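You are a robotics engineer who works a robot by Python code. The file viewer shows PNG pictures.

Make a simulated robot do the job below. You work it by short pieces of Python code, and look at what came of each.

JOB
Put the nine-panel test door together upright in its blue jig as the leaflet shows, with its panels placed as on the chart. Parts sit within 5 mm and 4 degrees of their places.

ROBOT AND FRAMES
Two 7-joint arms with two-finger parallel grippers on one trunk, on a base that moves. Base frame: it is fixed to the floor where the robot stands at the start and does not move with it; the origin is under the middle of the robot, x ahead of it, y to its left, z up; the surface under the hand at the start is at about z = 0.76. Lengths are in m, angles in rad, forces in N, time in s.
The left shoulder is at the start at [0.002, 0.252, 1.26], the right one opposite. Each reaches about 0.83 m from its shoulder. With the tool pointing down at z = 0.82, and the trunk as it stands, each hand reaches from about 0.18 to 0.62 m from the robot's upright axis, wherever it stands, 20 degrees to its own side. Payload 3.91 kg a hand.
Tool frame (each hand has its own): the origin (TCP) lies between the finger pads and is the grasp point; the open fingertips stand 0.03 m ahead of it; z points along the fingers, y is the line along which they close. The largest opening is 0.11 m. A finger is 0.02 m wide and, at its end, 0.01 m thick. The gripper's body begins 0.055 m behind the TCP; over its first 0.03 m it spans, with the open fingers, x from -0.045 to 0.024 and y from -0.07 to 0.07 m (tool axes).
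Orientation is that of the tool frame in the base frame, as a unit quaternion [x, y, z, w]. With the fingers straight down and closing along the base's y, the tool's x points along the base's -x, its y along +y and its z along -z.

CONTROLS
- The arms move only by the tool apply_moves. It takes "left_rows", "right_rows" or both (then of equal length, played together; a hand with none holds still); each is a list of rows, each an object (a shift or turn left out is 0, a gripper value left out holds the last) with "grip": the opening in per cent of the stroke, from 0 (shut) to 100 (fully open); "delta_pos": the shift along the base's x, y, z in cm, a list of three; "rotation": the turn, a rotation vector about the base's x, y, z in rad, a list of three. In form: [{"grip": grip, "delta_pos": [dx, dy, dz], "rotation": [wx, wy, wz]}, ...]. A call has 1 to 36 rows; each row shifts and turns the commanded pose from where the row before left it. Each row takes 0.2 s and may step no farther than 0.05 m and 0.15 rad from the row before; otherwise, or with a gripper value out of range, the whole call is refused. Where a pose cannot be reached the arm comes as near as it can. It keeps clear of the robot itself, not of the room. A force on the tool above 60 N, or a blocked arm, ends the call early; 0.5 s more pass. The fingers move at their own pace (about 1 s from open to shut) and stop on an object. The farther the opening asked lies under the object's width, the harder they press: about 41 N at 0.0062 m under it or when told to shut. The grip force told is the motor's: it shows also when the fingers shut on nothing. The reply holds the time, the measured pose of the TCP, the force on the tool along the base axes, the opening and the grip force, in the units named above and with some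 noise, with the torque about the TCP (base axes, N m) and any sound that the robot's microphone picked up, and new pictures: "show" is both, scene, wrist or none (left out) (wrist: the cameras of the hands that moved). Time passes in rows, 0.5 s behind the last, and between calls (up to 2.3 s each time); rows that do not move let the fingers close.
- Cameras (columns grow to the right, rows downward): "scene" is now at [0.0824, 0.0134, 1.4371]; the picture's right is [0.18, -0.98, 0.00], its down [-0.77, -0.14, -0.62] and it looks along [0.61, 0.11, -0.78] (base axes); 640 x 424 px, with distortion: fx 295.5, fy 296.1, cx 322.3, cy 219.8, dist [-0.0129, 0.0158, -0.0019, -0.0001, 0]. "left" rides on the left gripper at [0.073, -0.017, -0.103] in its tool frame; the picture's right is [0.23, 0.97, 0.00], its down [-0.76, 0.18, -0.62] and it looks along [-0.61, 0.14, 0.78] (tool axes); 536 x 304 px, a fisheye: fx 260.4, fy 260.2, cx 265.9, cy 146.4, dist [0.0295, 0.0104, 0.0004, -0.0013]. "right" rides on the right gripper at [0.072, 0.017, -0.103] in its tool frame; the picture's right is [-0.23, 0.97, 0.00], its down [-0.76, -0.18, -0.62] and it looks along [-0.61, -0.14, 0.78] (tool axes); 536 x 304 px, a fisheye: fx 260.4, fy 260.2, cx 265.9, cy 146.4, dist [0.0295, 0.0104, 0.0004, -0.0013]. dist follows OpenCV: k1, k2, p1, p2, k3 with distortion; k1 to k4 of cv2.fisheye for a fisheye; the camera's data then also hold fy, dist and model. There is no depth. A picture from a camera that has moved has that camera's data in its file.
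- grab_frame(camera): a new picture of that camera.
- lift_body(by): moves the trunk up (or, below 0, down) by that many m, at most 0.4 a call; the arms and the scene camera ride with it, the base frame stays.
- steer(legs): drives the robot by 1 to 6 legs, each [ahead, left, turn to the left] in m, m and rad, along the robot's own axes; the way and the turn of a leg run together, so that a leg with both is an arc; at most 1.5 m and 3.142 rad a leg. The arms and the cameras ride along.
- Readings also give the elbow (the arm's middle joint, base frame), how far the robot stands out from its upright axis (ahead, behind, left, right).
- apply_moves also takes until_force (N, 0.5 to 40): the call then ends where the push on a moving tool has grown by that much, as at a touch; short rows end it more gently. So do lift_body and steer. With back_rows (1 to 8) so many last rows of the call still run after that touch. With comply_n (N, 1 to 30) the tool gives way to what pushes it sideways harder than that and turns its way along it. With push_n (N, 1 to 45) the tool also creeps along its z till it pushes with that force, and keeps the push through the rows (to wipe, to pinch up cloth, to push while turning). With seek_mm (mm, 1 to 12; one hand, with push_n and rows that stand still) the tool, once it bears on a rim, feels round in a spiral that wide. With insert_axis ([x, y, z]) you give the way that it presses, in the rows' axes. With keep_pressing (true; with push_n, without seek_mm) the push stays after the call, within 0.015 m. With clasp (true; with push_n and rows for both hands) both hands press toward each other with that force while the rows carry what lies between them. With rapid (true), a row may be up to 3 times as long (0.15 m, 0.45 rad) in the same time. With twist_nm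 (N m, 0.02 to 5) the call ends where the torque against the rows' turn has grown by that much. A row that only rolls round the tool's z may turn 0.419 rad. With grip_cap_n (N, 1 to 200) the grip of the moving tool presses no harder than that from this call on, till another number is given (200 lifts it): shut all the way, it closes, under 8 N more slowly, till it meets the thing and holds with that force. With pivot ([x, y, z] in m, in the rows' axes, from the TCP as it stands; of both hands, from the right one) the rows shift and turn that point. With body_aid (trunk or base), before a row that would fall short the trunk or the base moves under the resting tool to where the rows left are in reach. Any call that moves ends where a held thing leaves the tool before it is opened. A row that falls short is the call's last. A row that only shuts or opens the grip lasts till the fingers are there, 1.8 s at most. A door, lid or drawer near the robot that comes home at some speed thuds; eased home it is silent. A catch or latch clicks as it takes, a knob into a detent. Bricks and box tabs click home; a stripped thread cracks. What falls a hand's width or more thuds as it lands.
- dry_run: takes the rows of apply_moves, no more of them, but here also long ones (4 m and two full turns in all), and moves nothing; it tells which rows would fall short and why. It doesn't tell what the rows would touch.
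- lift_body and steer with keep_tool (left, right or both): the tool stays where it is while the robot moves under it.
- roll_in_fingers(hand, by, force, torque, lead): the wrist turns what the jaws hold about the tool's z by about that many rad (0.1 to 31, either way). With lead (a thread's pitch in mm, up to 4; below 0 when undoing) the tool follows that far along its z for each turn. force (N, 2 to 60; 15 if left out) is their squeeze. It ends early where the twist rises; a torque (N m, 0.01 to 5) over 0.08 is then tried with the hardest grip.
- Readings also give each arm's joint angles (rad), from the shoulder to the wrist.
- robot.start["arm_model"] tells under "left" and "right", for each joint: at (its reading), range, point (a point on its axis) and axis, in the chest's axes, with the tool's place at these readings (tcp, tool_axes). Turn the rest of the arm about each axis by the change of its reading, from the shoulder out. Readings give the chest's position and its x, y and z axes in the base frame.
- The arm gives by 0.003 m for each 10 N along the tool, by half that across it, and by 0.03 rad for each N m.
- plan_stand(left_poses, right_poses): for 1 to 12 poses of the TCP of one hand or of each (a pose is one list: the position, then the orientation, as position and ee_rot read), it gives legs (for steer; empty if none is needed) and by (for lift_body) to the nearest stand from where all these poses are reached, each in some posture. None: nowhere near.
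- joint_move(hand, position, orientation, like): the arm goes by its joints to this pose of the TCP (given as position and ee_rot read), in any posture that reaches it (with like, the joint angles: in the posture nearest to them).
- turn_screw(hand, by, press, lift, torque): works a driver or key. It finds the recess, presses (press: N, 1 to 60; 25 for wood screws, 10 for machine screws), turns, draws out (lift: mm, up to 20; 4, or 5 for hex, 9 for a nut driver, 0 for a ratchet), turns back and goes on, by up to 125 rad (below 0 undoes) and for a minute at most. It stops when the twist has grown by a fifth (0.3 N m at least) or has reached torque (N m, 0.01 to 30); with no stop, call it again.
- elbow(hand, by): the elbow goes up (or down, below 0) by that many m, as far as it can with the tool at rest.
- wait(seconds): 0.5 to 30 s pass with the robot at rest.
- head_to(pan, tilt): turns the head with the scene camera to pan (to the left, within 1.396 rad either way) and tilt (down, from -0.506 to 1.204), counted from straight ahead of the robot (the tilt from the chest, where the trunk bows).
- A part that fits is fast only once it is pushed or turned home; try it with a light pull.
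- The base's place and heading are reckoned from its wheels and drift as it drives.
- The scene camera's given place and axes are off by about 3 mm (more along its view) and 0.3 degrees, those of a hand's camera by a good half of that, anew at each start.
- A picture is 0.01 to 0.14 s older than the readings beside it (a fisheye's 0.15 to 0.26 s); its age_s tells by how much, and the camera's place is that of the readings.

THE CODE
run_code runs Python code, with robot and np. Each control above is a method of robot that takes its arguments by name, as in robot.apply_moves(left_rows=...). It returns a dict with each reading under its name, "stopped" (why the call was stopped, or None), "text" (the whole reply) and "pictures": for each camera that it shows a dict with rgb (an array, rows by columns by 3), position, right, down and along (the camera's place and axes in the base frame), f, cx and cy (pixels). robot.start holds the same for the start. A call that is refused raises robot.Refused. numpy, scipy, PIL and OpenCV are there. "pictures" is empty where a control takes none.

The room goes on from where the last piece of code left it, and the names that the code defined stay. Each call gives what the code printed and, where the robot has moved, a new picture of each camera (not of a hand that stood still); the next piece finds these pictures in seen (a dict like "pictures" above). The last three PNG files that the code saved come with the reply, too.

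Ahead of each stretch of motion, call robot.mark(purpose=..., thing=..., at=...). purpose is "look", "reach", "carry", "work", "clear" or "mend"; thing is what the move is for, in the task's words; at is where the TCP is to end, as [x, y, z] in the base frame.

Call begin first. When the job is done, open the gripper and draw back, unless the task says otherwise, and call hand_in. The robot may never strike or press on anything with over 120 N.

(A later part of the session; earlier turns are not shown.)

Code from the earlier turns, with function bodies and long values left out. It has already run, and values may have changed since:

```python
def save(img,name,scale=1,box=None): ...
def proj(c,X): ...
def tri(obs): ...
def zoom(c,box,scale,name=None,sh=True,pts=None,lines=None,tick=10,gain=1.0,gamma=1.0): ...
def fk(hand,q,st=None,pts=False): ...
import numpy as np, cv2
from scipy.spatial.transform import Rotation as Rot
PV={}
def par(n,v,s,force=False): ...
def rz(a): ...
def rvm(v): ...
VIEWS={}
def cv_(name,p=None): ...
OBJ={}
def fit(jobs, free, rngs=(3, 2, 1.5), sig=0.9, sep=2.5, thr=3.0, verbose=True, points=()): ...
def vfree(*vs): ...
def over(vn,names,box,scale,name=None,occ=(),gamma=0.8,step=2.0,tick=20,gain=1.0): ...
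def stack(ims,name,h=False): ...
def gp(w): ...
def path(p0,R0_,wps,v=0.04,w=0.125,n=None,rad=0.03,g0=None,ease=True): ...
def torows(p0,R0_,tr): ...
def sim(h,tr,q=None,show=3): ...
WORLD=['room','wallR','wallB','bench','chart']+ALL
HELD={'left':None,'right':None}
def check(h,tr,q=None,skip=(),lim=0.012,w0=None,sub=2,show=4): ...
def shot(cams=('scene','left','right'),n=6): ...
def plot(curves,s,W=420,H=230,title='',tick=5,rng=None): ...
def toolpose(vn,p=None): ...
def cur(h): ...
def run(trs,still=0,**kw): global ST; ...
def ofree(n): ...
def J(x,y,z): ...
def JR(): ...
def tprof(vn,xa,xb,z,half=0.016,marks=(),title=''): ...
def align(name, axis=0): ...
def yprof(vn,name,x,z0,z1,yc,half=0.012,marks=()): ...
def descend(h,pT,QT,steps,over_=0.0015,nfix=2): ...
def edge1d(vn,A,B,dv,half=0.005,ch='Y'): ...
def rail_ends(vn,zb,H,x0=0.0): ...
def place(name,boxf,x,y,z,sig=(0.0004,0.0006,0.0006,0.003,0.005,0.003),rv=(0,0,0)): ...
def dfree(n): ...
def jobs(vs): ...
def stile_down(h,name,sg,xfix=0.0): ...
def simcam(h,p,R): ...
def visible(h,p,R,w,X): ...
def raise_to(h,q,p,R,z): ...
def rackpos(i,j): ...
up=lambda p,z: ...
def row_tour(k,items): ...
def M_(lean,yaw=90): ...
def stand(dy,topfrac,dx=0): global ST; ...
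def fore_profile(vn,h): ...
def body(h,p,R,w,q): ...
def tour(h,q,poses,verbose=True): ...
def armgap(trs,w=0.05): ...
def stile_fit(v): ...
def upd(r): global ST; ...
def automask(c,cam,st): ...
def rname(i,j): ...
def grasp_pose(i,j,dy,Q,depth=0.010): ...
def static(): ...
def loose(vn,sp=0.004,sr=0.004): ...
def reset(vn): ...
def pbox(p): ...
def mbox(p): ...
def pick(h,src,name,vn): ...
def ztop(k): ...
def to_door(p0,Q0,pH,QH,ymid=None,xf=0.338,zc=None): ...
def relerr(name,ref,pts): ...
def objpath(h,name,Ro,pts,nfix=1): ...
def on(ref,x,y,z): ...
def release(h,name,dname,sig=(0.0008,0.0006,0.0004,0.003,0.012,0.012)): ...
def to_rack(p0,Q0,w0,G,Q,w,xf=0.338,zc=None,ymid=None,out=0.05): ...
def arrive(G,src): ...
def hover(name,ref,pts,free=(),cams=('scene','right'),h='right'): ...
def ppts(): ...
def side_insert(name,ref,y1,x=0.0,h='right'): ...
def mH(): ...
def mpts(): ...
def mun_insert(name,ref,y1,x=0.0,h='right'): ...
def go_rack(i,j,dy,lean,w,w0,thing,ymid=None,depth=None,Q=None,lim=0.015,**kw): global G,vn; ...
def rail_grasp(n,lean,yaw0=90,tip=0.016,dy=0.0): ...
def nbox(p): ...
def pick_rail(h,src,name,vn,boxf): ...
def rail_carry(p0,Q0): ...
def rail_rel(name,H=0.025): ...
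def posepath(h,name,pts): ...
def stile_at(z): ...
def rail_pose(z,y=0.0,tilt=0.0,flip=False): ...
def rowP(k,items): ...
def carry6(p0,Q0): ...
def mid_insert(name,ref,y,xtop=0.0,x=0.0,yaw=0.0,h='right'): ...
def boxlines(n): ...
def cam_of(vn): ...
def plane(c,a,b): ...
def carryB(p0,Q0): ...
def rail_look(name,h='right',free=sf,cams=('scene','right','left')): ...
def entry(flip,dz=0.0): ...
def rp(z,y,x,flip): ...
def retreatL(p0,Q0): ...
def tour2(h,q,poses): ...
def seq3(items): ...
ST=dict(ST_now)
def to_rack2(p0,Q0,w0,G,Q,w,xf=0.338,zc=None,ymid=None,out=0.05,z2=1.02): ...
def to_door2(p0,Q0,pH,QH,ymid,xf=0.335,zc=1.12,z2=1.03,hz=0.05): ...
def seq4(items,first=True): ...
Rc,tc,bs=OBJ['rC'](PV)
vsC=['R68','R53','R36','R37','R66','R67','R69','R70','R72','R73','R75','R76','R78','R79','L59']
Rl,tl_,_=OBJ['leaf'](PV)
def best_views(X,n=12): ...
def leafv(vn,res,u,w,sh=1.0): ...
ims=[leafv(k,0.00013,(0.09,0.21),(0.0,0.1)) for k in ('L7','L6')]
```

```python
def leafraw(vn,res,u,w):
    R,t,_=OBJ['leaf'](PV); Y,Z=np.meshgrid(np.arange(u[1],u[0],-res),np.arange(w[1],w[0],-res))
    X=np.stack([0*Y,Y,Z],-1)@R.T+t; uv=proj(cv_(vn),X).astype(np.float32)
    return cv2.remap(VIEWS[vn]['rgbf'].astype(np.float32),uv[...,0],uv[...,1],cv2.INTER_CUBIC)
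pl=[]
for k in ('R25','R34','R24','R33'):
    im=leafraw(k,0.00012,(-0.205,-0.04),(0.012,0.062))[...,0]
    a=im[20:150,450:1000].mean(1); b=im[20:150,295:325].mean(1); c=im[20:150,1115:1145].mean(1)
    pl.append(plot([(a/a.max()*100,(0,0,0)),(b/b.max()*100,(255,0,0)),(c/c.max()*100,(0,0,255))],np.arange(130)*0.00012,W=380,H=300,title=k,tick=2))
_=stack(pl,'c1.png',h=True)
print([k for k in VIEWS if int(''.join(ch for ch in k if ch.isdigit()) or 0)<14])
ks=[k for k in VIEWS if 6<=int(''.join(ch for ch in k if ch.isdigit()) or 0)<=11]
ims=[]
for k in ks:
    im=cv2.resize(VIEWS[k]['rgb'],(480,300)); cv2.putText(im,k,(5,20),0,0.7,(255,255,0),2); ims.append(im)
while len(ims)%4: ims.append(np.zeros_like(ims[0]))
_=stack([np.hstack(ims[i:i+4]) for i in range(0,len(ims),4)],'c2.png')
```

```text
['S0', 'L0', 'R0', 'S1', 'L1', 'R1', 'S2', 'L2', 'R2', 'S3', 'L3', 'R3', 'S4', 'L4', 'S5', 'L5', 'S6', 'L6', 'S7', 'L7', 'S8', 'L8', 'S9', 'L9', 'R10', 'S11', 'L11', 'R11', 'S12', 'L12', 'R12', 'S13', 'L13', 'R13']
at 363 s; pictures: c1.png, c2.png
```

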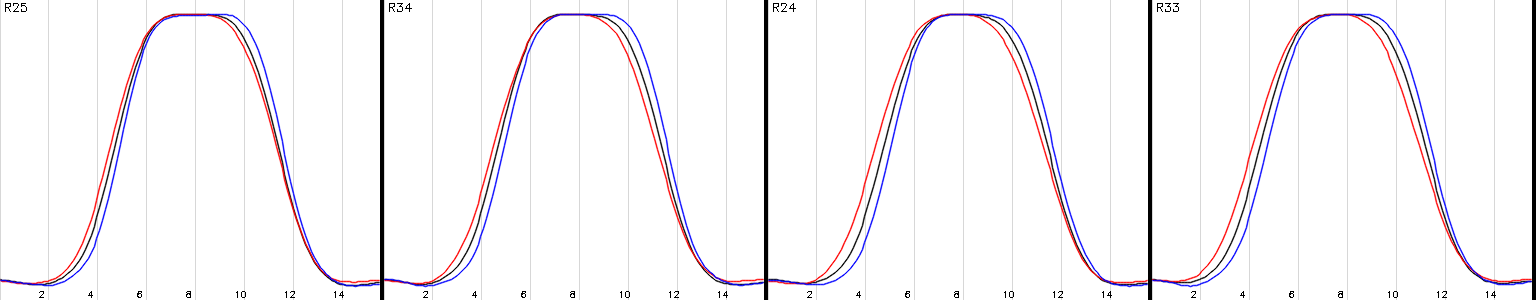

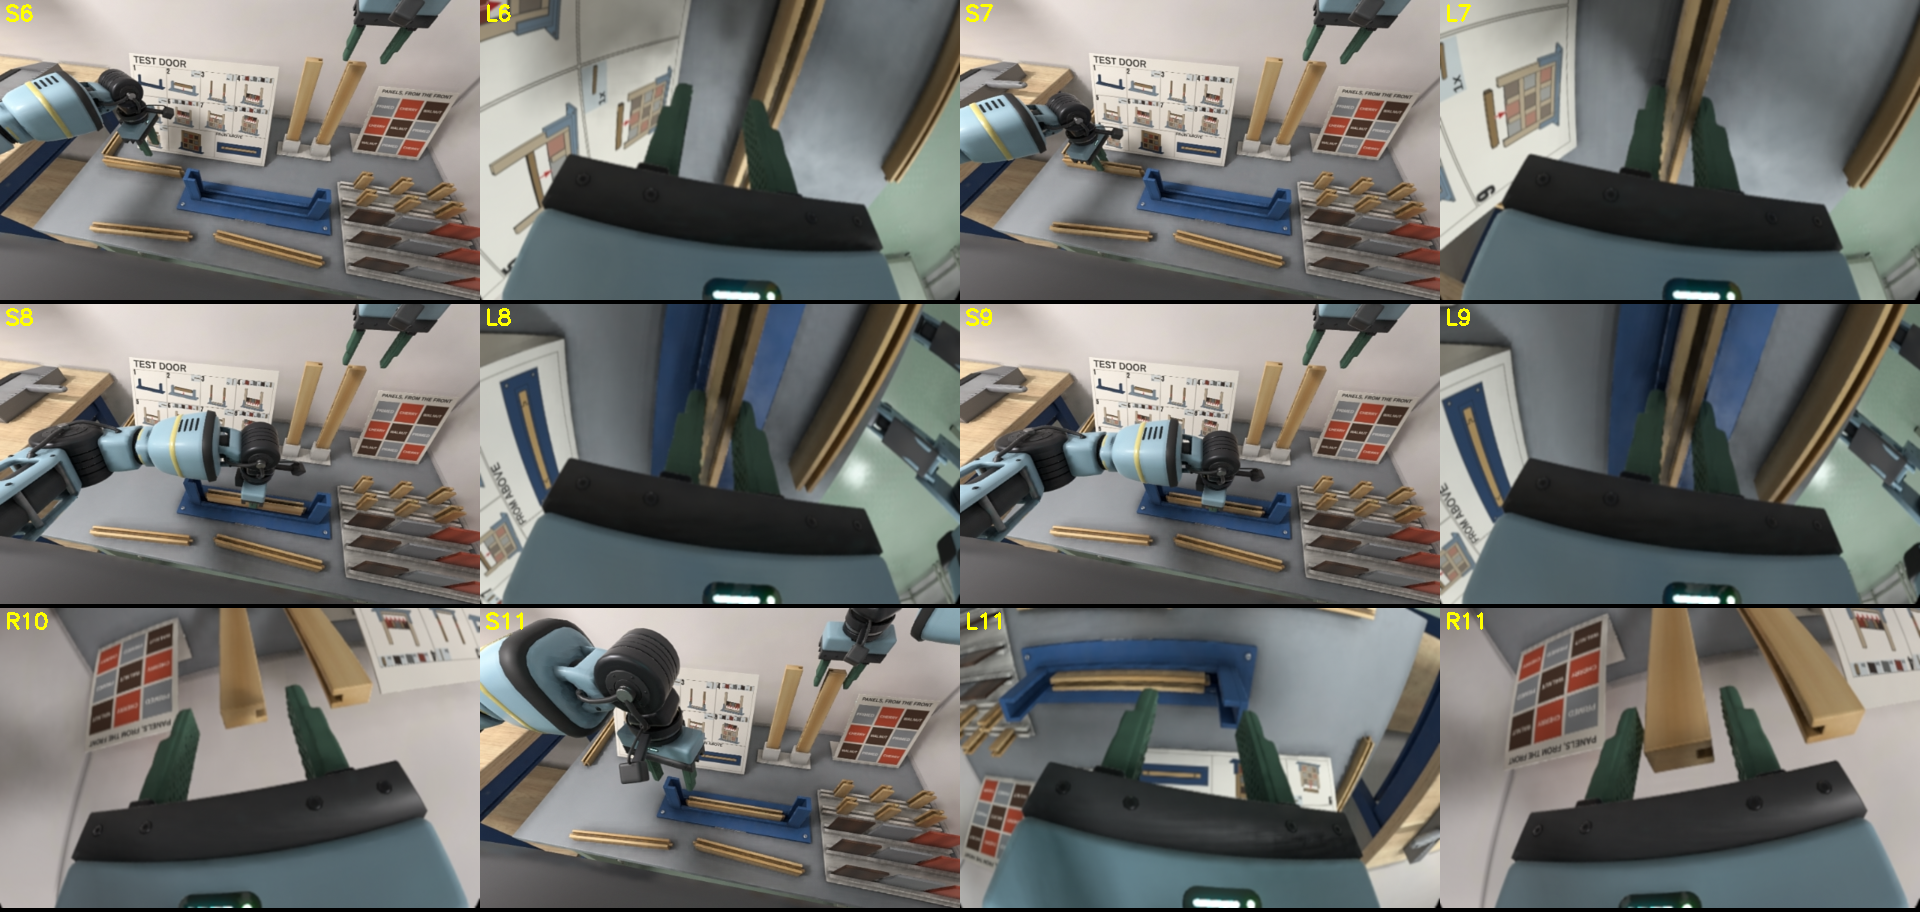

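```python
def endlines(R,t,sg,z0,H=0.036,tl=0.008,dy=0.0,dx=0.0,col=(0,255,0)):
    L=0.122*sg; g=0.0037; tt=0.0028; E=L+sg*tl; z1=H-0.008
    P=lambda *a:[R@(np.array(p)+[dx,dy,0])+t for p in a]
    out=[]
    for ch in (P((-0.01,L,0),(0.01,L,0),(0.01,L,H),(g,L,H),(g,L,z1),(-g,L,z1),(-g,L,H),(-0.01,L,H),(-0.01,L,0)),):
        out+=[(a,b,(0,255,255)) for a,b in zip(ch[:-1],ch[1:])]
    ch=P((-tt,E,z0),(tt,E,z0),(tt,E,z1),(-tt,E,z1),(-tt,E,z0)); out+=[(a,b,col) for a,b in zip(ch[:-1],ch[1:])]
    for s in (-tt,tt):
        for z in (z0,z1): a,b=P((s,L,z),(s,E,z)); out.append((a,b,col))
    return out
Rc,tc,_=OBJ['rC'](PV)
rows=[[],[],[]]
for k,(u,w),sg,dy in (('R53',(492,138),-1,0.002),('R68',(355,160),-1,0.002),('R32',(455,150),-1,0.002),('L59',(140,14),1,0),('S74',(312,312),1,0)):
    c={**cv_(k),'rgb':np.clip(VIEWS[k]['rgbf'],0,255).astype(np.uint8)}
    hw=19 if k[0]=='R' else 12; box=(u-hw,w-hw,u+hw,w+hw); sc=380/(2*hw)
    rows[0].append(zoom(c,box,sc,gamma=0.6,tick=10))
    rows[1].append(zoom(c,box,sc,gamma=0.6,tick=10,lines=endlines(Rc,tc,sg,0.0,dy=dy)))
    rows[2].append(zoom(c,box,sc,gamma=0.6,tick=10,lines=endlines(Rc,tc,sg,0.008,dy=dy,col=(255,0,0))))
_=stack([np.hstack([i[:379,:379] for i in r]) for r in rows],'c1.png')
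```

```text
at 363 s; pictures: c1.png
```

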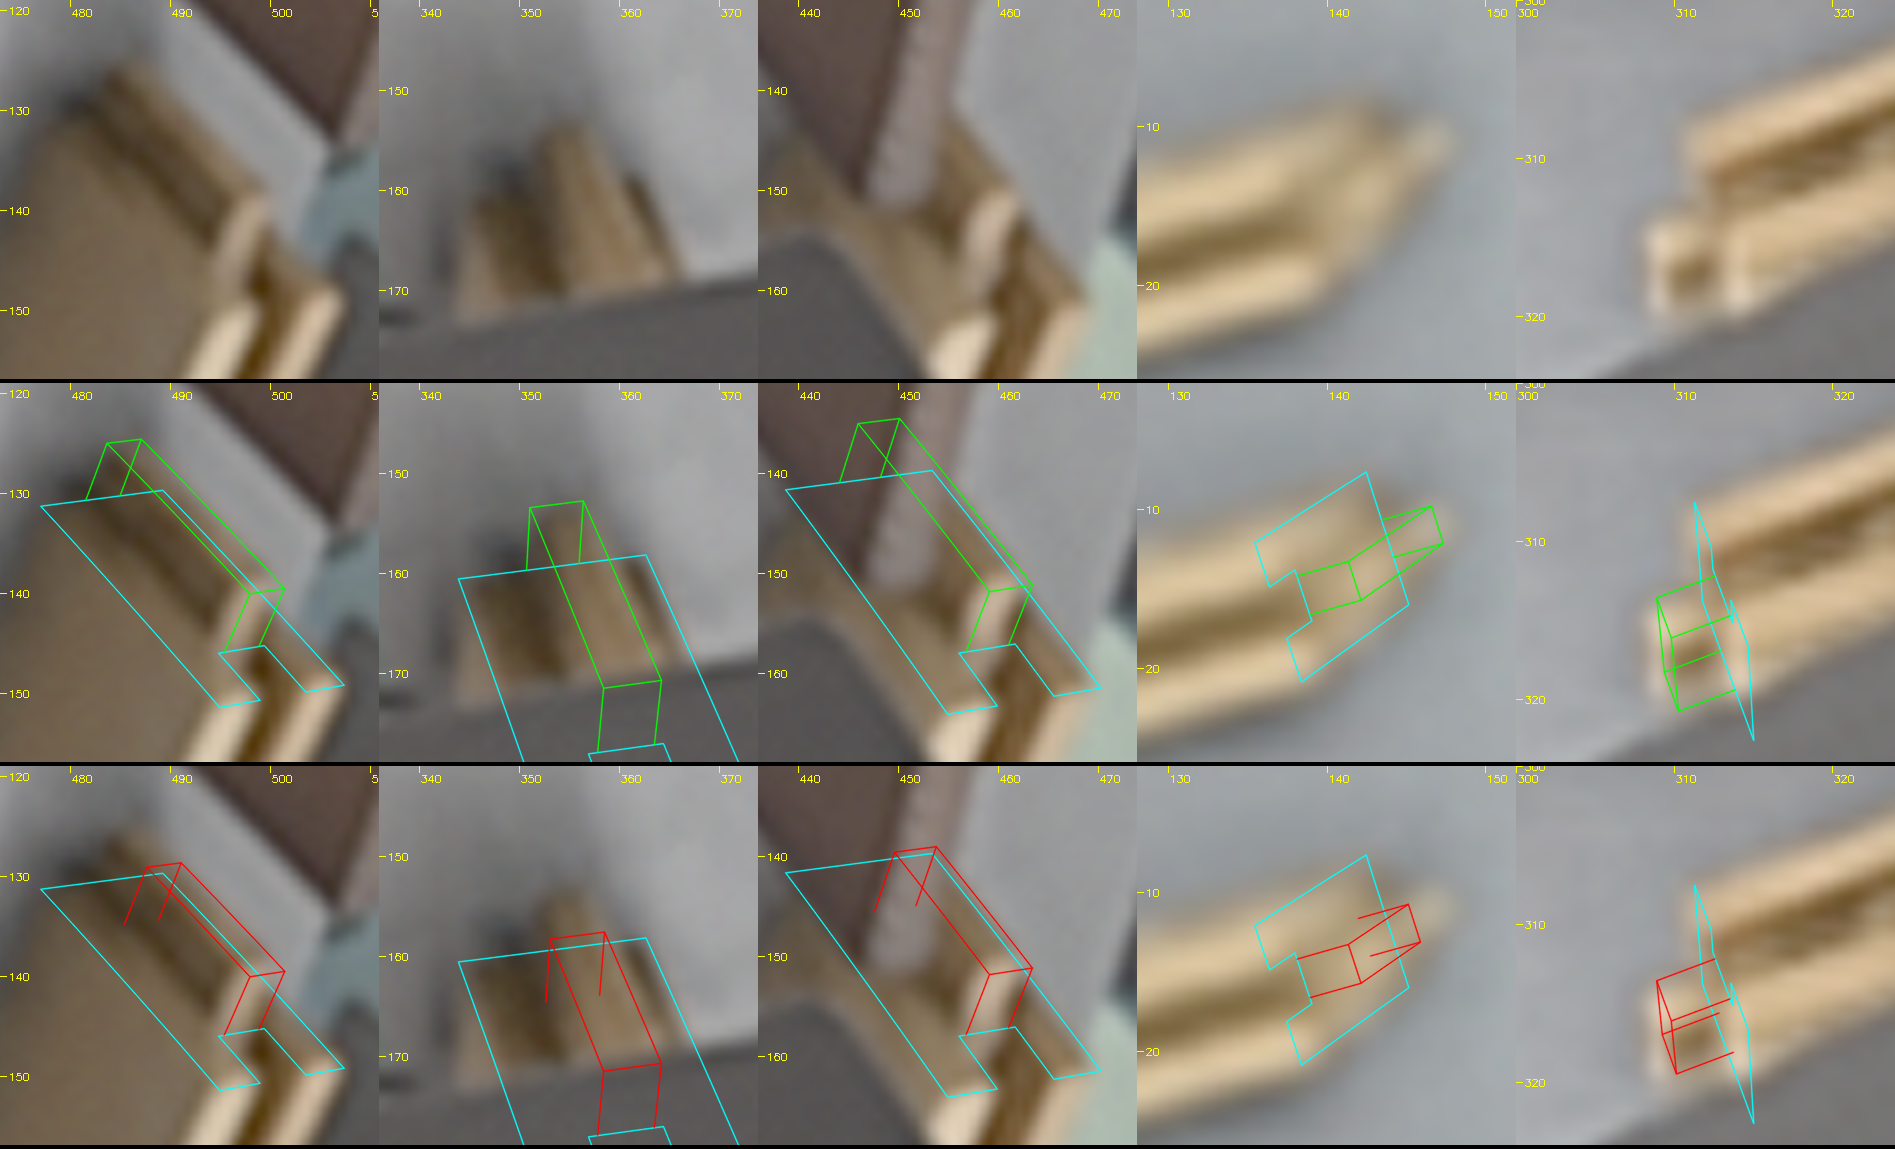

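```python
HW=0.036
def tbox(p):
    L=p['rL'];T=p['rT'];g=p['rg'];d=p['rgd'];tl=p['rtl'];tt=0.0029
    return [((-T,-L,0),(-g,L,HW)),((g,-L,0),(T,L,HW)),((-g,-L,d),(g,L,HW)),((-tt,L,d),(tt,L+tl,HW)),((-tt,-L-tl,d),(tt,-L,HW))]
def rx(a): return rvm([a,0,0])
OBJ['rC']=lambda p:(rz(p['rC_h'])@rx(np.pi),np.array([p['rC_x'],p['rC_y'],p['zt']+HW]),tbox(p))
vsC=['R68','R53','R36','R37','R69','R70','R72','R73','R75','R76','R78','R79','L59']
fit([(k,['rC'],('d_sR','d_sL','jig')) for k in vsC],['rC_x','rC_y','rC_h'],rngs=(3,2,1.5))
RF,tF,_=OBJ['rC'](PV)
def relR(l1,dy):
    Q=M_(l1,90+np.degrees(PV['rC_h']-PV['jh'])); G=tF+rz(PV['rC_h'])@[0,dy,-0.016]-0.03*Q.apply([0,0,1])
    return G,Q,Q.as_matrix().T@RF,Q.inv().apply(tF-G)
def relL(l2,dy):
    Q=M_(l2); G=JR()@[0,dy,HW-0.016]-0.03*Q.apply([0,0,1]); return Q.as_matrix().T@JR(),Q.inv().apply(-G)
def tool_at(rel,R,t): Rm=R@rel[0].T; return t-Rm@rel[1],Rot.from_matrix(Rm)
def railat(th,c): R=JR()@rx(np.radians(th)+np.pi); return R,np.array(c)-R@[0,0,HW/2]
HELD_=dict(HELD); HELD['right']=None
pR,QR=cur('right'); pL,QL=cur('left')
for l1,th,l2,c in ((20,100,8,(0.32,0.37,1.10)),(25,105,10,(0.33,0.38,1.08)),(25,105,10,(0.36,0.42,1.12)),(10,95,10,(0.33,0.38,1.05))):
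    G,Qg,*rR=relR(l1,0.008); rL=relL(l2,0.022); Rh,th_=railat(th,c)
    a,A=tool_at(rR,Rh,th_); b,B=tool_at(rL,Rh,th_); d,D=tool_at(rL,JR(),J(0,0,0.325)); e,_E=tool_at(rL,JR(),J(0,0,0.2805))
    print('---',l1,th,l2,c,np.round(a,3),np.round(b,3))
    q=tour2('right',np.array(ST['right_joint angles']),[(pR,QR),(pR+[0,0,0.04],QR,''),(np.array([0.33,0.15,1.08]),Qg,''),(G,Qg,'grasp'),(G+[0,0,0.06],Qg,''),(a,A,'hand')]); print('   R',np.round(q,2),np.round(fk('right',q,pts=True)[2][3],3))
    q=tour2('left',np.array(ST['left_joint angles']),[(pL,QL),(b-0.05*B.apply([0,0,1]),B,''),(b,B,'hand')]); print('   L',np.round(q,2),np.round(fk('left',q,pts=True)[2][3],3))
    q=tour2('left',q,[(b,B),(np.array([0.38,0.27,1.19]),M_(25),''),(d+[0,0,0.03],D,''),(d,D,'top'),(e,D,'end')]); print('   L',np.round(q,2),np.round(fk('left',q,pts=True)[2][3],3))
HELD.update(HELD_)
```

```text
R68:8/0.98 R53:77/0.60 R36:113/0.18 R37:201/0.21 R69:137/0.17 R70:146/0.18 R72:175/0.19 R73:185/0.19 R75:109/0.15 R76:103/0.16 R78:79/0.19 R79:115/0.21 L59:46/0.08
rC_x=329.2(0.1); rC_y=115.6(0.3); rC_h=-83.3(0.7)
--- 20 100 8 (0.32, 0.37, 1.1) [0.32  0.337 1.113] [0.32  0.406 1.08 ]
grasp:43fsR J3<2.25 J4 2.06 J6<1.68 | hand:80fsR J3<2.22 J4 2.40 J6<1.41
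   R [ 1.68  0.92 -1.6   2.4   1.8  -0.15 -0.46] [ 0.265 -0.154  1.163]
hand:198wsL J3<0.97 J4 2.33 J6<1.96
   L [ 0.89  0.98 -0.91  2.33 -0.92  0.5  -1.13] [0.166 0.86  1.048]
top:159wsL J3<1.53 J4 1.16 J6<1.58 | end:119wsL J3<1.58 J4 1.21 J6<1.50
   L [ 2.08 -0.17 -1.58  1.21 -1.35  1.46 -0.2 ] [0.358 0.513 1.273]
--- 25 105 10 (0.33, 0.38, 1.08) [0.33  0.346 1.092] [0.33  0.418 1.062]
grasp:44fsR J3<2.27 J4 2.01 J6<1.72 | hand:66fsR J3<2.25 J4 2.35 J6<1.46
   R [ 1.6   0.88 -1.58  2.35  1.82 -0.16 -0.54] [ 0.272 -0.144  1.145]
hand:204wsL J3<0.97 J4 2.29 J6<1.96
   L [ 0.88  0.99 -0.9   2.29 -0.92  0.55 -1.15] [0.162 0.863 1.05 ]
top:156wsL J3<1.49 J4 1.20 J6<1.57 | end:115wsL J3<1.54 J4 1.25 J6<1.49
   L [ 2.05 -0.14 -1.54  1.25 -1.39  1.46 -0.19] [0.362 0.521 1.264]
--- 25 105 10 (0.36, 0.42, 1.12) [0.36  0.386 1.132] [0.36  0.458 1.102]
grasp:44fsR J3<2.27 J4 2.01 J6<1.72 | hand:66fsR J3<2.25 J4 2.23 J6<1.46
   R [ 1.7   0.73 -1.53  2.23  1.69 -0.2  -0.27] [ 0.309 -0.105  1.164]
hand:232wsL J3<0.97 J4 2.22 J6<1.97
   L [ 0.96  1.07 -0.81  2.22 -0.72  0.67 -1.2 ] [0.162 0.879 1.081]
top:156wsL J3<1.51 J4 1.20 J6<1.55 | end:115wsL J3<1.57 J4 1.25 J6<1.47
   L [ 2.07 -0.14 -1.57  1.25 -1.36  1.44 -0.19] [0.361 0.521 1.269]
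--- 10 95 10 (0.33, 0.38, 1.05) [0.33  0.347 1.06 ] [0.33  0.414 1.026]
grasp:44fsR J3<2.20 J4 2.12 J6<1.68 | hand:64fsR J3<2.18 J4 2.29 J6<1.30
   R [ 1.3   0.86 -1.41  2.29  2.08 -0.2  -0.98] [ 0.248 -0.14   1.082]
hand:200wsL J3<0.97 J4 2.16 J6<1.96
   L [ 0.67  0.89 -0.83  2.16 -0.68  0.62 -1.56] [0.136 0.842 1.005]
top:156wsL J3<1.60 J4 1.20 J6<1.49 | end:115wsL J3<1.65 J4 1.25 J6<1.40
   L [ 2.13 -0.15 -1.65  1.25 -1.26  1.37 -0.21] [0.356 0.52  1.288]
at 363 s; pictures: none, as the robot has not moved
```

```python
release('right','h15','d_p21'); PV['d_p21_z']=0.2880
l1,th,l2,cH=30,97,8,(0.345,0.39,1.135)
G,Qg,*rR=relR(l1,0.008); rL=relL(l2,0.022); Rh,th_=railat(th,cH)
aH,AH=tool_at(rR,Rh,th_); bH,BH=tool_at(rL,Rh,th_); print(G,aH,bH)
p0,Q0=cur('right')
wps=[(p0+[0,0,0.035]-0.015*Q0.apply([0,0,1]),Q0,gp(0.02)),(np.array([0.335,0.165,1.10]),M_(20),gp(0.03)),(G+[0,0.01,0.10],Qg,gp(0.04)),(G,Qg,gp(0.04))]
tr1=[(p0,Q0,gp(0.02))]+path(p0,Q0,wps,g0=gp(0.02),rad=[0.025,0.06,0.04],v=0.036)
o=check('right',tr1,lim=0.04,w0=0.02,show=4); q1=o[-1][0]
print(robot.dry_run(right_rows=torows(p0,Q0,tr1))['text'][:300])
HELD['right']=('hC',rR[0],rR[1],tbox(PV)); WORLD.remove('rC')
def carryC(p0,Q0): return path(p0,Q0,[(p0+[0,0.003,0.07],Q0),(np.array([0.33,0.22,1.02]),M_(-5)),(aH,AH)],rad=[0.035,0.08],v=0.036,w=0.12)
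tr2=carryC(G,Qg); o=check('right',tr2,q=q1,lim=0.05,w0=0.02,show=3); q2=o[-1][0]
pre=bH-0.045*BH.apply([0,0,1]); pL,QL=cur('left')
trL=path(pL,QL,[(pre,BH,gp(0.045))],g0=gp(0.04),w=0.125)
o=check('left',trL,lim=0.08,w0=0.04,show=3)
_st=dict(ST); ST={**ST,'right_joint angles':q1}; armgap({'left':trL,'right':tr2}); ST=_st
HELD['right']=None; WORLD.append('rC')
```

```text
d_p21 [  0.3  -0.3 288.9]
[0.3311 0.1385 0.8067] [0.3447 0.3594 1.1544] [0.3453 0.4247 1.1129]
3 tcp [0.423 0.182 1.113] q [ 2.32  0.55 -1.83  1.93  1.85 -1.7  -0.25] elb [ 0.319 -0.054  1.331] err 0.0000
7 tcp [0.335 0.161 1.052] q [ 2.28  0.57 -1.93  2.27  1.78 -1.65  0.07] elb [ 0.321 -0.062  1.316] err 0.0000
11 tcp [0.331 0.149 0.914] q [ 2.02  0.43 -2.17  2.16  1.49 -1.56  0.22] elb [ 0.357 -0.023  1.235] err 0.0000
15 tcp [0.331 0.139 0.807] q [ 1.8   0.37 -2.29  1.97  1.29 -1.44  0.23] elb [ 0.36  -0.006  1.165] err 0.0000
right 16 rows; near: {'finger-d_p20': '24@0', 'finger-d_m21': '33@0', 'finger-d_m20': '9@0', 'finger-d_p21': '7@2', 'body-d_m20': '36@11', 'body-d_r2': '36@11', 'body-d_m10': '36@13', 'body-d_r1': '36@14', 'fore-d_m21': '24@14', 'fore-d_m20': '27@14', 'fore-d_p21': '30@13', 'finger-rC': '10@14', 'fore-d_p22': '33@15', 'body-d_m00': '36@15', 'fore-d_p20': '40@13', 'finger-room': '15@15', 'finger-jig': '34@15', 'fore-d_r2': '31@15', 'fore-d_sR': '35@15', 'body-rC': '35@15'} maxerr 0.0000
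every row is in reach
2 tcp [0.331 0.145 0.874] q [ 1.94  0.41 -2.22  2.1   1.41 -1.52  0.23] elb [ 0.36  -0.017  1.21 ] err 0.0000
5 tcp [0.33  0.184 0.955] q [ 2.08  0.59 -2.03  2.28  1.5  -1.39  0.14] elb [ 0.334 -0.068  1.254] err 0.0000
8 tcp [0.332 0.223 1.014] q [ 2.12  0.73 -1.85  2.34  1.61 -1.21  0.03] elb [ 0.307 -0.106  1.265] err 0.0000
11 tcp [0.335 0.27  1.068] q [ 2.1   0.8  -1.7   2.34  1.7  -1.   -0.03] elb [ 0.294 -0.124  1.26 ] err 0.0000
14 tcp [0.34  0.315 1.111] q [ 2.01  0.82 -1.6   2.33  1.73 -0.74 -0.07] elb [ 0.292 -0.13   1.241] err 0.0000
17 tcp [0.344 0.354 1.15 ] q [ 1.91  0.8  -1.53  2.31  1.7  -0.48 -0.08] elb [ 0.3   -0.123  1.218] err 0.0000
18 tcp [0.345 0.359 1.154] q [ 1.9   0.79 -1.52  2.31  1.69 -0.44 -0.07] elb [ 0.301 -0.121  1.215] err 0.0000
right 19 rows; near: {'finger-room': '27@0', 'held-room': '12@0', 'finger-jig': '47@0', 'held-jig': '47@0', 'fore-d_sR': '41@0', 'body-d_p00': '43@0', 'body-d_m01': '43@0', 'body-d_m00': '37@0', 'body-d_p01': '44@0', 'body-d_r1': '36@0', 'body-d_p10': '42@1', 'body-d_m11': '44@1', 'body-d_m10': '35@1', 'wrist-d_m10': '50@0', 'body-d_p11': '44@1', 'wrist-d_r2': '47@0', 'fore-d_r2': '35@0', 'fore-d_p20': '41@0', 'fore-d_p22': '34@0', 'fore-d_m21': '24@0', 'wrist-d_m20': '47@0', 'fore-d_m20': '27@0', 'fore-d_p21': '30@0', 'body-d_r2': '37@3', 'body-d_m20': '38@3', 'body-d_p21': '46@3', 'body-d_p20': '44@3', 'body-d_sL': '48@9'} maxerr 0.0000
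2 tcp [0.353 0.523 1.137] q [ 1.69  0.77 -0.95  2.17 -1.28  1.92 -1.63] elb [0.294 0.812 1.178] err 0.0000
5 tcp [0.352 0.513 1.132] q [ 1.58  0.83 -0.89  2.11 -1.14  1.76 -1.52] elb [0.276 0.826 1.156] err 0.0000
8 tcp [0.35  0.503 1.128] q [ 1.45  0.89 -0.84  2.08 -1.02  1.57 -1.42] elb [0.252 0.843 1.133] err 0.0000
11 tcp [0.349 0.493 1.123] q [ 1.28  0.97 -0.79  2.09 -0.91  1.35 -1.35] elb [0.221 0.859 1.111] err 0.0000
14 tcp [0.348 0.483 1.118] q [ 1.09  1.04 -0.74  2.14 -0.78  1.08 -1.31] elb [0.185 0.873 1.093] err 0.0000
17 tcp [0.346 0.473 1.114] q [ 0.88  1.08 -0.68  2.22 -0.65  0.79 -1.31] elb [0.15  0.882 1.077] err 0.0000
19 tcp [0.346 0.47  1.112] q [ 0.79  1.09 -0.66  2.26 -0.6   0.68 -1.32] elb [0.138 0.883 1.069] err 0.0000
left 20 rows; near: {'fore-bench': '34@17', 'upper-bench': '51@16'} maxerr 0.0000
arm gap 31 mm ('finger', 'held', 19)
at 363 s; pictures: scene
```

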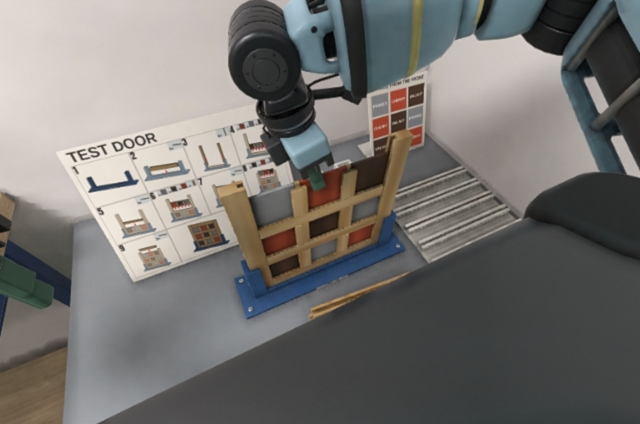

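```python
l1,th,l2,cH=20,92,7,(0.345,0.385,1.145)
G,Qg,*rR=relR(l1,0.008); rL=relL(l2,0.022); Rh,th_=railat(th,cH)
aH,AH=tool_at(rR,Rh,th_); bH,BH=tool_at(rL,Rh,th_); print(G,aH,bH)
p0,Q0=cur('right')
wps=[(p0+[0,0,0.035]-0.015*Q0.apply([0,0,1]),Q0,gp(0.02)),(np.array([0.33,0.16,1.10]),M_(17),gp(0.03)),(G+[-0.004,0.008,0.10],Qg,gp(0.04)),(G,Qg,gp(0.04))]
tr1=[(p0,Q0,gp(0.02))]+path(p0,Q0,wps,g0=gp(0.02),rad=[0.025,0.06,0.04],v=0.036)
o=check('right',tr1,lim=0.04,w0=0.02,show=5); q1=o[-1][0]
print(robot.dry_run(right_rows=torows(p0,Q0,tr1))['text'][:300])
HELD['right']=('hC',rR[0],rR[1],tbox(PV)); WORLD.remove('rC')
def carryC(p0,Q0): return path(p0,Q0,[(p0+[-0.003,0.003,0.07],Q0),(np.array([0.325,0.22,1.03]),M_(-12)),(aH,AH)],rad=[0.035,0.08],v=0.036,w=0.12)
tr2=carryC(G,Qg); o=check('right',tr2,q=q1,lim=0.04,w0=0.02,show=6); q2=o[-1][0]
pre=bH-0.045*BH.apply([0,0,1]); pL,QL=cur('left')
trL=path(pL,QL,[(pre,BH,gp(0.045))],g0=gp(0.04),w=0.125)
o=check('left',trL+[(bH,BH,None)],lim=0.08,w0=0.04,show=6); q3=o[-1][0]
_st=dict(ST); ST={**ST,'right_joint angles':q1}; armgap({'left':trL,'right':tr2})
# second half
HELD['right']=None; HELD['left']=('hC',rL[0],rL[1],tbox(PV)); ST={**ST,'right_joint angles':q2,'left_joint angles':q3}
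RT=Rot.from_rotvec(JR()[:,0]*-0.025).as_matrix()@JR(); dH,DH=tool_at(rL,RT,J(0,-0.002,0.325))
PARK=np.array([0.31,-0.05,1.12]); QP=M_(-35)
def backR(p0,Q0): return path(p0,Q0,[(p0-0.06*Q0.apply([0,0,1]),Q0,gp(0.04)),(PARK,QP,gp(0.04))],g0=gp(0.04),rad=0.03,v=0.042)
def carryT(p0,Q0): return [(p0,Q0,None)]*2+path(p0,Q0,[(np.array([0.365,0.32,1.175]),M_(45)),(dH+[-0.01,0.01,0.04],DH),(dH,DH)],rad=[0.06,0.03],v=0.03,w=0.11)
tr3=backR(aH,AH); tr4=carryT(bH,BH)
check('right',tr3,q=q2,lim=0.05,w0=0.04,show=4); check('left',tr4,q=q3,lim=0.05,w0=0.02,show=4)
for i in range(1,12): armgap({'left':tr4[i:i+1],'right':tr3[min(i,len(tr3)-1):][:1]},w=0.04)
armgap({'left':tr4[3:],'right':tr3[3:]},w=0.04)
ST=_st; HELD['left']=None; WORLD.append('rC')
```

```text
[0.3307 0.1338 0.8089] [0.3447 0.3542 1.1622] [0.3453 0.4177 1.1205]
4 tcp [0.389 0.173 1.109] q [ 2.34  0.6  -1.83  2.07  1.86 -1.68 -0.16] elb [ 0.31  -0.07   1.331] err 0.0000
9 tcp [0.328 0.149 0.986] q [ 2.16  0.62 -2.02  2.31  1.59 -1.54  0.12] elb [ 0.324 -0.078  1.275] err 0.0000
14 tcp [0.33  0.135 0.821] q [ 1.83  0.53 -2.24  2.08  1.21 -1.35  0.19] elb [ 0.342 -0.055  1.174] err 0.0000
15 tcp [0.331 0.134 0.809] q [ 1.8   0.53 -2.25  2.06  1.19 -1.33  0.18] elb [ 0.342 -0.053  1.167] err 0.0000
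right 16 rows; near: {'finger-d_p20': '24@0', 'finger-d_m21': '33@0', 'finger-d_m20': '9@0', 'finger-d_p21': '7@2', 'body-d_m10': '37@15', 'body-d_r2': '40@12', 'fore-d_m21': '30@15', 'finger-rC': '9@14', 'body-d_r1': '37@15', 'fore-d_p22': '38@15', 'fore-d_p21': '37@15', 'finger-room': '17@15', 'finger-jig': '34@15', 'body-d_m00': '38@15'} maxerr 0.0000
every row is in reach
5 tcp [0.326 0.186 0.968] q [ 2.08  0.73 -1.97  2.35  1.49 -1.28  0.08] elb [ 0.31  -0.106  1.25 ] err 0.0000
11 tcp [0.334 0.279 1.088] q [ 2.06  0.88 -1.66  2.37  1.74 -0.85 -0.1 ] elb [ 0.279 -0.143  1.249] err 0.0000
17 tcp [0.345 0.354 1.162] q [ 1.87  0.83 -1.52  2.32  1.75 -0.36 -0.17] elb [ 0.293 -0.131  1.209] err 0.0000
right 18 rows; near: {'finger-room': '29@0', 'held-room': '12@0', 'body-d_m00': '39@0', 'body-d_r1': '38@0', 'body-d_m10': '37@0', 'fore-d_p22': '38@0', 'fore-d_m21': '30@0', 'fore-d_p21': '37@0'} maxerr 0.0000
5 tcp [0.352 0.511 1.134] q [ 1.58  0.82 -0.89  2.1  -1.13  1.76 -1.53] elb [0.277 0.826 1.155] err 0.0000
11 tcp [0.349 0.489 1.126] q [ 1.27  0.95 -0.78  2.08 -0.88  1.33 -1.38] elb [0.222 0.857 1.106] err 0.0000
17 tcp [0.346 0.467 1.118] q [ 0.84  1.04 -0.67  2.22 -0.61  0.78 -1.36] elb [0.152 0.875 1.064] err 0.0000
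20 tcp [0.345 0.418 1.12 ] q [ 0.89  0.95 -0.8   2.27 -0.7   0.55 -1.25] elb [0.172 0.854 1.044] err 0.0000
left 21 rows; near: {'fore-bench': '-4@20', 'upper-bench': '15@20'} maxerr 0.0000
arm gap 31 mm ('finger', 'held', 19)
3 tcp [0.338 0.233 1.169] q [ 1.75  1.21 -1.28  2.37  2.23 -0.7  -0.62] elb [ 0.191 -0.208  1.2  ] err 0.0000
7 tcp [0.322 0.073 1.142] q [ 1.75  1.59 -1.23  2.27  2.36 -1.18 -0.94] elb [ 0.07  -0.241  1.217] err 0.0000
11 tcp [ 0.31 -0.05  1.12] q [ 1.74  1.75 -1.23  2.1   2.26 -1.49 -1.17] elb [ 0.016 -0.24   1.225] err 0.0000
right 12 rows; near: {} maxerr 0.0000
3 tcp [0.348 0.405 1.128] q [ 1.1   0.97 -0.95  2.29 -0.84  0.5  -1.04] elb [0.198 0.858 1.076] err 0.0000
7 tcp [0.358 0.357 1.154] q [ 1.76  0.83 -1.34  2.27 -1.3   0.61 -0.28] elb [0.284 0.824 1.186] err 0.0000
11 tcp [0.379 0.299 1.174] q [ 2.07  0.48 -1.44  2.01 -1.3   0.98 -0.04] elb [0.342 0.727 1.27 ] err 0.0000
15 tcp [0.417 0.23  1.181] q [ 2.23  0.06 -1.53  1.5  -1.19  1.35 -0.13] elb [0.354 0.588 1.326] err 0.0000
19 tcp [0.445 0.189 1.143] q [ 2.21 -0.18 -1.62  1.17 -1.2   1.46 -0.24] elb [0.347 0.509 1.312] err 0.0000
left 20 rows; near: {'fore-bench': '-4@0', 'upper-bench': '15@0', 'held-d_sL': '6@19', 'held-d_sR': '12@19', 'held-d_p20': '34@19', 'held-d_p22': '38@19', 'held-d_m21': '37@19', 'held-d_m20': '35@19', 'held-d_p21': '36@19'} maxerr 0.0000
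arm gap 25 mm ('held', 'finger', 0)
arm gap 56 mm ('held', 'finger', 0)
arm gap 84 mm ('held', 'finger', 0)
arm gap 109 mm ('held', 'finger', 0)
arm gap 134 mm ('held', 'finger', 0)
arm gap 158 mm ('held', 'finger', 0)
arm gap 179 mm ('held', 'body', 0)
arm gap 189 mm ('held', 'body', 0)
arm gap 201 mm ('held', 'body', 0)
arm gap 205 mm ('held', 'body', 0)
arm gap 195 mm ('held', 'body', 0)
arm gap 84 mm ('held', 'finger', 0)
at 363 s; pictures: scene
```

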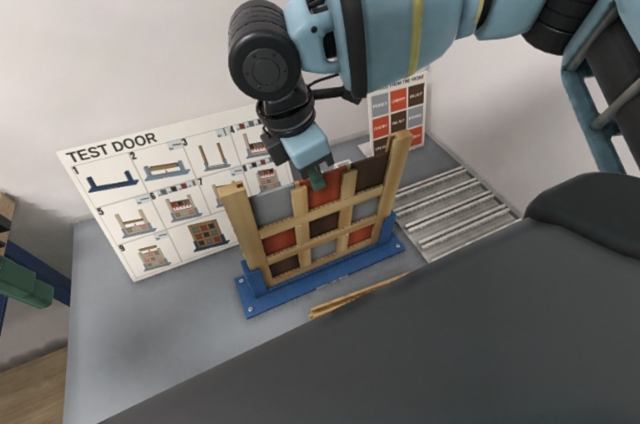

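```python
pL,QL=cur('left'); HELD['right']=None
for th_t,c in ((92,(0.345,0.385,1.18)),(100,(0.35,0.385,1.19)),(100,(0.38,0.40,1.21)),(96,(0.38,0.41,1.23)),(104,(0.37,0.40,1.17))):
    Rh2,t2=railat(th_t,c); a,A=tool_at(rR,Rh2,t2); b,B=tool_at(rL,Rh2,t2); pre2=b-0.04*B.apply([0,0,1])
    o=sim('left',path(pL,QL,[(pre2,B,None)])+[(b,B,None)],show=0); 
    o2=sim('right',path(G,Qg,[(G+[-0.003,0.003,0.07],Qg),(np.array([0.325,0.22,1.04]),M_(-12)),(a,A)],rad=[0.035,0.08],v=0.036,w=0.12),q1,show=0)
    print(th_t,c,'L',np.round(o[-1][0],2),np.round(o[-1][1][3],3),'R',np.round(o2[-1][0],2),np.round(o2[-1][1][3],3))
vs=shot(('left',)); save(VIEWS[vs[0]]['rgb'],'l.png',2)
for k in ('L66',vs[0]):
    print(k,[np.round(np.ravel(proj(cv_(k),np.array(p))),0) for p in ((0.15,0.85,0.91),(0.25,0.85,0.91),(0.35,0.85,0.91))])
```

```text
92 (0.345, 0.385, 1.18) L [ 0.98  0.96 -0.79  2.31 -0.72  0.52 -1.12] [0.185 0.857 1.06 ] R [ 1.94  0.82 -1.46  2.31  1.84 -0.4  -0.15] [ 0.293 -0.13   1.227]
100 (0.35, 0.385, 1.19) L [ 1.14  0.99 -0.82  2.31 -0.88  0.58 -0.85] [0.2   0.864 1.09 ] R [ 1.83  0.85 -1.42  2.31  1.94 -0.29 -0.32] [ 0.288 -0.136  1.202]
100 (0.38, 0.4, 1.21) L [ 1.2   0.97 -0.78  2.21 -0.8   0.67 -0.88] [0.211 0.86  1.097] R [ 1.83  0.77 -1.36  2.19  2.02 -0.36 -0.38] [ 0.306 -0.115  1.203]
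96 (0.38, 0.41, 1.23) L [ 1.18  0.99 -0.75  2.2  -0.69  0.65 -0.95] [0.206 0.864 1.098] R [ 1.94  0.72 -1.37  2.15  1.98 -0.44 -0.25] [ 0.315 -0.102  1.232]
104 (0.37, 0.4, 1.17) L [ 1.14  1.   -0.81  2.24 -0.88  0.68 -0.89] [0.198 0.866 1.091] R [ 1.68  0.79 -1.37  2.23  1.99 -0.27 -0.5 ] [ 0.297 -0.121  1.163]
['L80']
L66 [array([493., -53.]), array([473.,   3.]), array([451.,  55.])]
L80 [array([516., -48.]), array([494.,  12.]), array([468.,  69.])]
at 363 s; pictures: l.png
```

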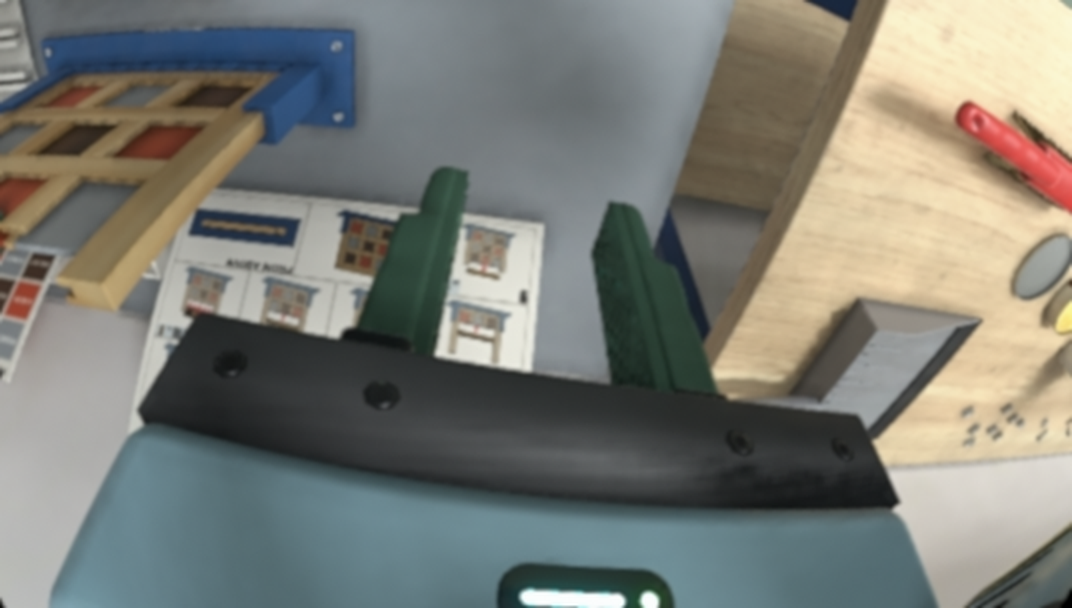

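```python
print(tri([(cv_('L66'),(463,44.5)),(cv_('L80'),(484,57))]))
l1,th,l2,cH=20,100,7,(0.355,0.39,1.195)
Rh,th_=railat(th,cH); aH,AH=tool_at(rR,Rh,th_); bH,BH=tool_at(rL,Rh,th_); print(aH,bH)
HELD['right']=('hC',rR[0],rR[1],tbox(PV)); WORLD.remove('rC')
def carryC(p0,Q0): return path(p0,Q0,[(p0+[-0.003,0.003,0.07],Q0),(np.array([0.325,0.21,1.06]),M_(-15)),(aH,AH)],rad=[0.035,0.08],v=0.036,w=0.12)
tr2=carryC(G,Qg); o=check('right',tr2,q=q1,lim=0.04,w0=0.02,show=4); q2=o[-1][0]
pre=bH-0.04*BH.apply([0,0,1]); pL,QL=cur('left')
trL=path(pL,QL,[(pre,BH,gp(0.045))],g0=gp(0.04),w=0.125)
o=check('left',trL+[(bH,BH,None)],lim=0.08,w0=0.04,show=6); q3=o[-1][0]
_st=dict(ST); ST={**ST,'right_joint angles':q1}; armgap({'left':trL,'right':tr2})
HELD['right']=None; HELD['left']=('hC',rL[0],rL[1],tbox(PV)); ST={**ST,'right_joint angles':q2,'left_joint angles':q3}
def carryT(p0,Q0): return [(p0,Q0,None)]*2+path(p0,Q0,[(np.array([0.385,0.30,1.195]),M_(40)),(dH+[-0.006,0.008,0.04],DH),(dH,DH)],rad=[0.06,0.03],v=0.03,w=0.11)
tr3=backR(aH,AH); tr4=carryT(bH,BH)
check('right',tr3,q=q2,lim=0.05,w0=0.04,show=4); check('left',tr4,q=q3,lim=0.05,w0=0.02,show=4)
armgap({'left':tr4[3:],'right':tr3[3:]},w=0.04)
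ST=_st; HELD['left']=None; WORLD.append('rC')
print(np.round(np.ravel(proj(cv_('S79'),np.array(cH)))),np.round(np.ravel(proj(cv_('S79'),np.array(cH)+[0,0,0.13]))),np.round(np.ravel(proj(cv_('S79'),np.array(cH)-[0,0,0.13]))),cv_('S79')['position'])
```

```text
(array([0.3172, 0.8304, 0.9484]), [array([ 0.4, -0.9]), array([-0.5,  1. ])])
[0.3547 0.3571 1.2077] [0.3553 0.4257 1.1753]
3 tcp [0.327 0.151 0.915] q [ 2.01  0.65 -2.11  2.28  1.38 -1.38  0.14] elb [ 0.326 -0.086  1.231] err 0.0000
7 tcp [0.327 0.201 1.03 ] q [ 2.15  0.86 -1.84  2.39  1.66 -1.19 -0.05] elb [ 0.278 -0.14   1.266] err 0.0000
11 tcp [0.336 0.264 1.114] q [ 2.12  0.93 -1.64  2.36  1.86 -0.88 -0.17] elb [ 0.262 -0.156  1.26 ] err 0.0000
15 tcp [0.348 0.325 1.176] q [ 1.97  0.9  -1.51  2.32  1.95 -0.5  -0.27] elb [ 0.276 -0.148  1.231] err 0.0000
18 tcp [0.355 0.357 1.208] q [ 1.86  0.83 -1.44  2.29  1.96 -0.29 -0.33] elb [ 0.293 -0.131  1.209] err 0.0000
right 19 rows; near: {'finger-room': '29@0', 'held-room': '12@0', 'body-d_m00': '39@0', 'body-d_r1': '38@0', 'body-d_m10': '37@0', 'fore-d_p22': '38@0', 'fore-d_m21': '30@0', 'fore-d_p21': '37@0'} maxerr 0.0000
5 tcp [0.354 0.512 1.151] q [ 1.63  0.8  -0.89  2.08 -1.12  1.8  -1.48] elb [0.284 0.821 1.167] err 0.0000
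11 tcp [0.355 0.491 1.163] q [ 1.41  0.93 -0.78  2.07 -0.89  1.4  -1.23] elb [0.241 0.851 1.13 ] err 0.0000
17 tcp [0.356 0.47  1.175] q [ 1.1   1.07 -0.68  2.23 -0.72  0.82 -1.03] elb [0.18  0.88  1.102] err 0.0000
20 tcp [0.355 0.426 1.175] q [ 1.15  1.   -0.81  2.3  -0.85  0.6  -0.87] elb [0.2   0.865 1.093] err 0.0000
left 21 rows; near: {'fore-bench': '34@20', 'upper-bench': '51@20'} maxerr 0.0000
arm gap 27 mm ('finger', 'held', 19)
3 tcp [0.347 0.243 1.203] q [ 1.66  1.17 -1.14  2.34  2.32 -0.65 -0.67] elb [ 0.201 -0.202  1.188] err 0.0000
7 tcp [0.329 0.098 1.162] q [ 1.63  1.54 -1.09  2.27  2.43 -1.11 -0.92] elb [ 0.087 -0.239  1.214] err 0.0000
11 tcp [ 0.312 -0.037  1.124] q [ 1.61  1.75 -1.12  2.12  2.29 -1.44 -1.17] elb [ 0.019 -0.24   1.232] err 0.0000
12 tcp [ 0.31 -0.05  1.12] q [ 1.6   1.76 -1.12  2.1   2.27 -1.47 -1.19] elb [ 0.014 -0.24   1.233] err 0.0000
right 13 rows; near: {} maxerr 0.0000
3 tcp [0.36  0.408 1.178] q [ 1.35  0.97 -0.95  2.29 -1.01  0.61 -0.66] elb [0.227 0.858 1.119] err 0.0000
7 tcp [0.376 0.34  1.188] q [ 1.83  0.68 -1.22  2.14 -1.31  0.89 -0.14] elb [0.316 0.785 1.205] err 0.0000
11 tcp [0.403 0.268 1.191] q [ 2.09  0.28 -1.37  1.77 -1.29  1.24 -0.06] elb [0.36  0.663 1.282] err 0.0000
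15 tcp [0.44  0.196 1.17 ] q [ 2.2  -0.16 -1.51  1.17 -1.25  1.55 -0.22] elb [0.348 0.514 1.312] err 0.0000
17 tcp [0.445 0.189 1.143] q [ 2.16 -0.18 -1.55  1.17 -1.28  1.51 -0.23] elb [0.351 0.509 1.298] err 0.0000
left 18 rows; near: {'fore-bench': '39@0', 'held-d_sL': '6@17', 'held-d_sR': '12@17', 'held-d_p20': '34@17', 'held-d_p22': '38@17', 'held-d_m21': '37@17', 'held-d_m20': '35@17', 'held-d_p21': '36@17'} maxerr 0.0000
arm gap 70 mm ('held', 'finger', 0)
[128. 202.] [-20.  23.] [185. 273.] [0.1374 0.3128 1.3837]
at 363 s; pictures: none, as the robot has not moved
```

```python
robot.mark(purpose='reach',thing='top rail',at=[float(a) for a in G])
run({'right':tr1},still=4)
v=shot(('right','scene','left')); vn=v[0]
for k in v: fit([(k,static(),('leaf',))],vfree(k),rngs=(4,3,2),sep=3,verbose=False)
print(np.round([PV[a]*1000 for a in vfree(vn)],1),np.round((toolpose(vn)[0]-G)*1000,1))
_=over(vn,['rC','jig','d_r0','d_sL'],(0,0,536,304),3,'b3.png')
```

```text
t 367.9 stopped: None {'left_mean force': [0.03, 0.03, -0.1], 'right_mean force': [-0.13, 0.07, -0.25]}
right p [0.33   0.1343 0.8089] dp mm [-0.7  0.5 -0. ] dr mrad [6.4 4.1 2.1] F [-0.3, -0.2, 0.3] T [-0.03, -0.02, 0.0] w 0.0397 0.1 q [1.756, 0.559, -2.189, 2.054, 1.168, -1.381, 0.154] elb [0.3349, -0.0616, 1.154]
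['R81', 'S81', 'L81']
[-0.6 -0.   1.8  0.9  2.3  2.5] [ 0.3 -0.8 -1.3]
at 368 s; pictures: scene, right, b3.png
```

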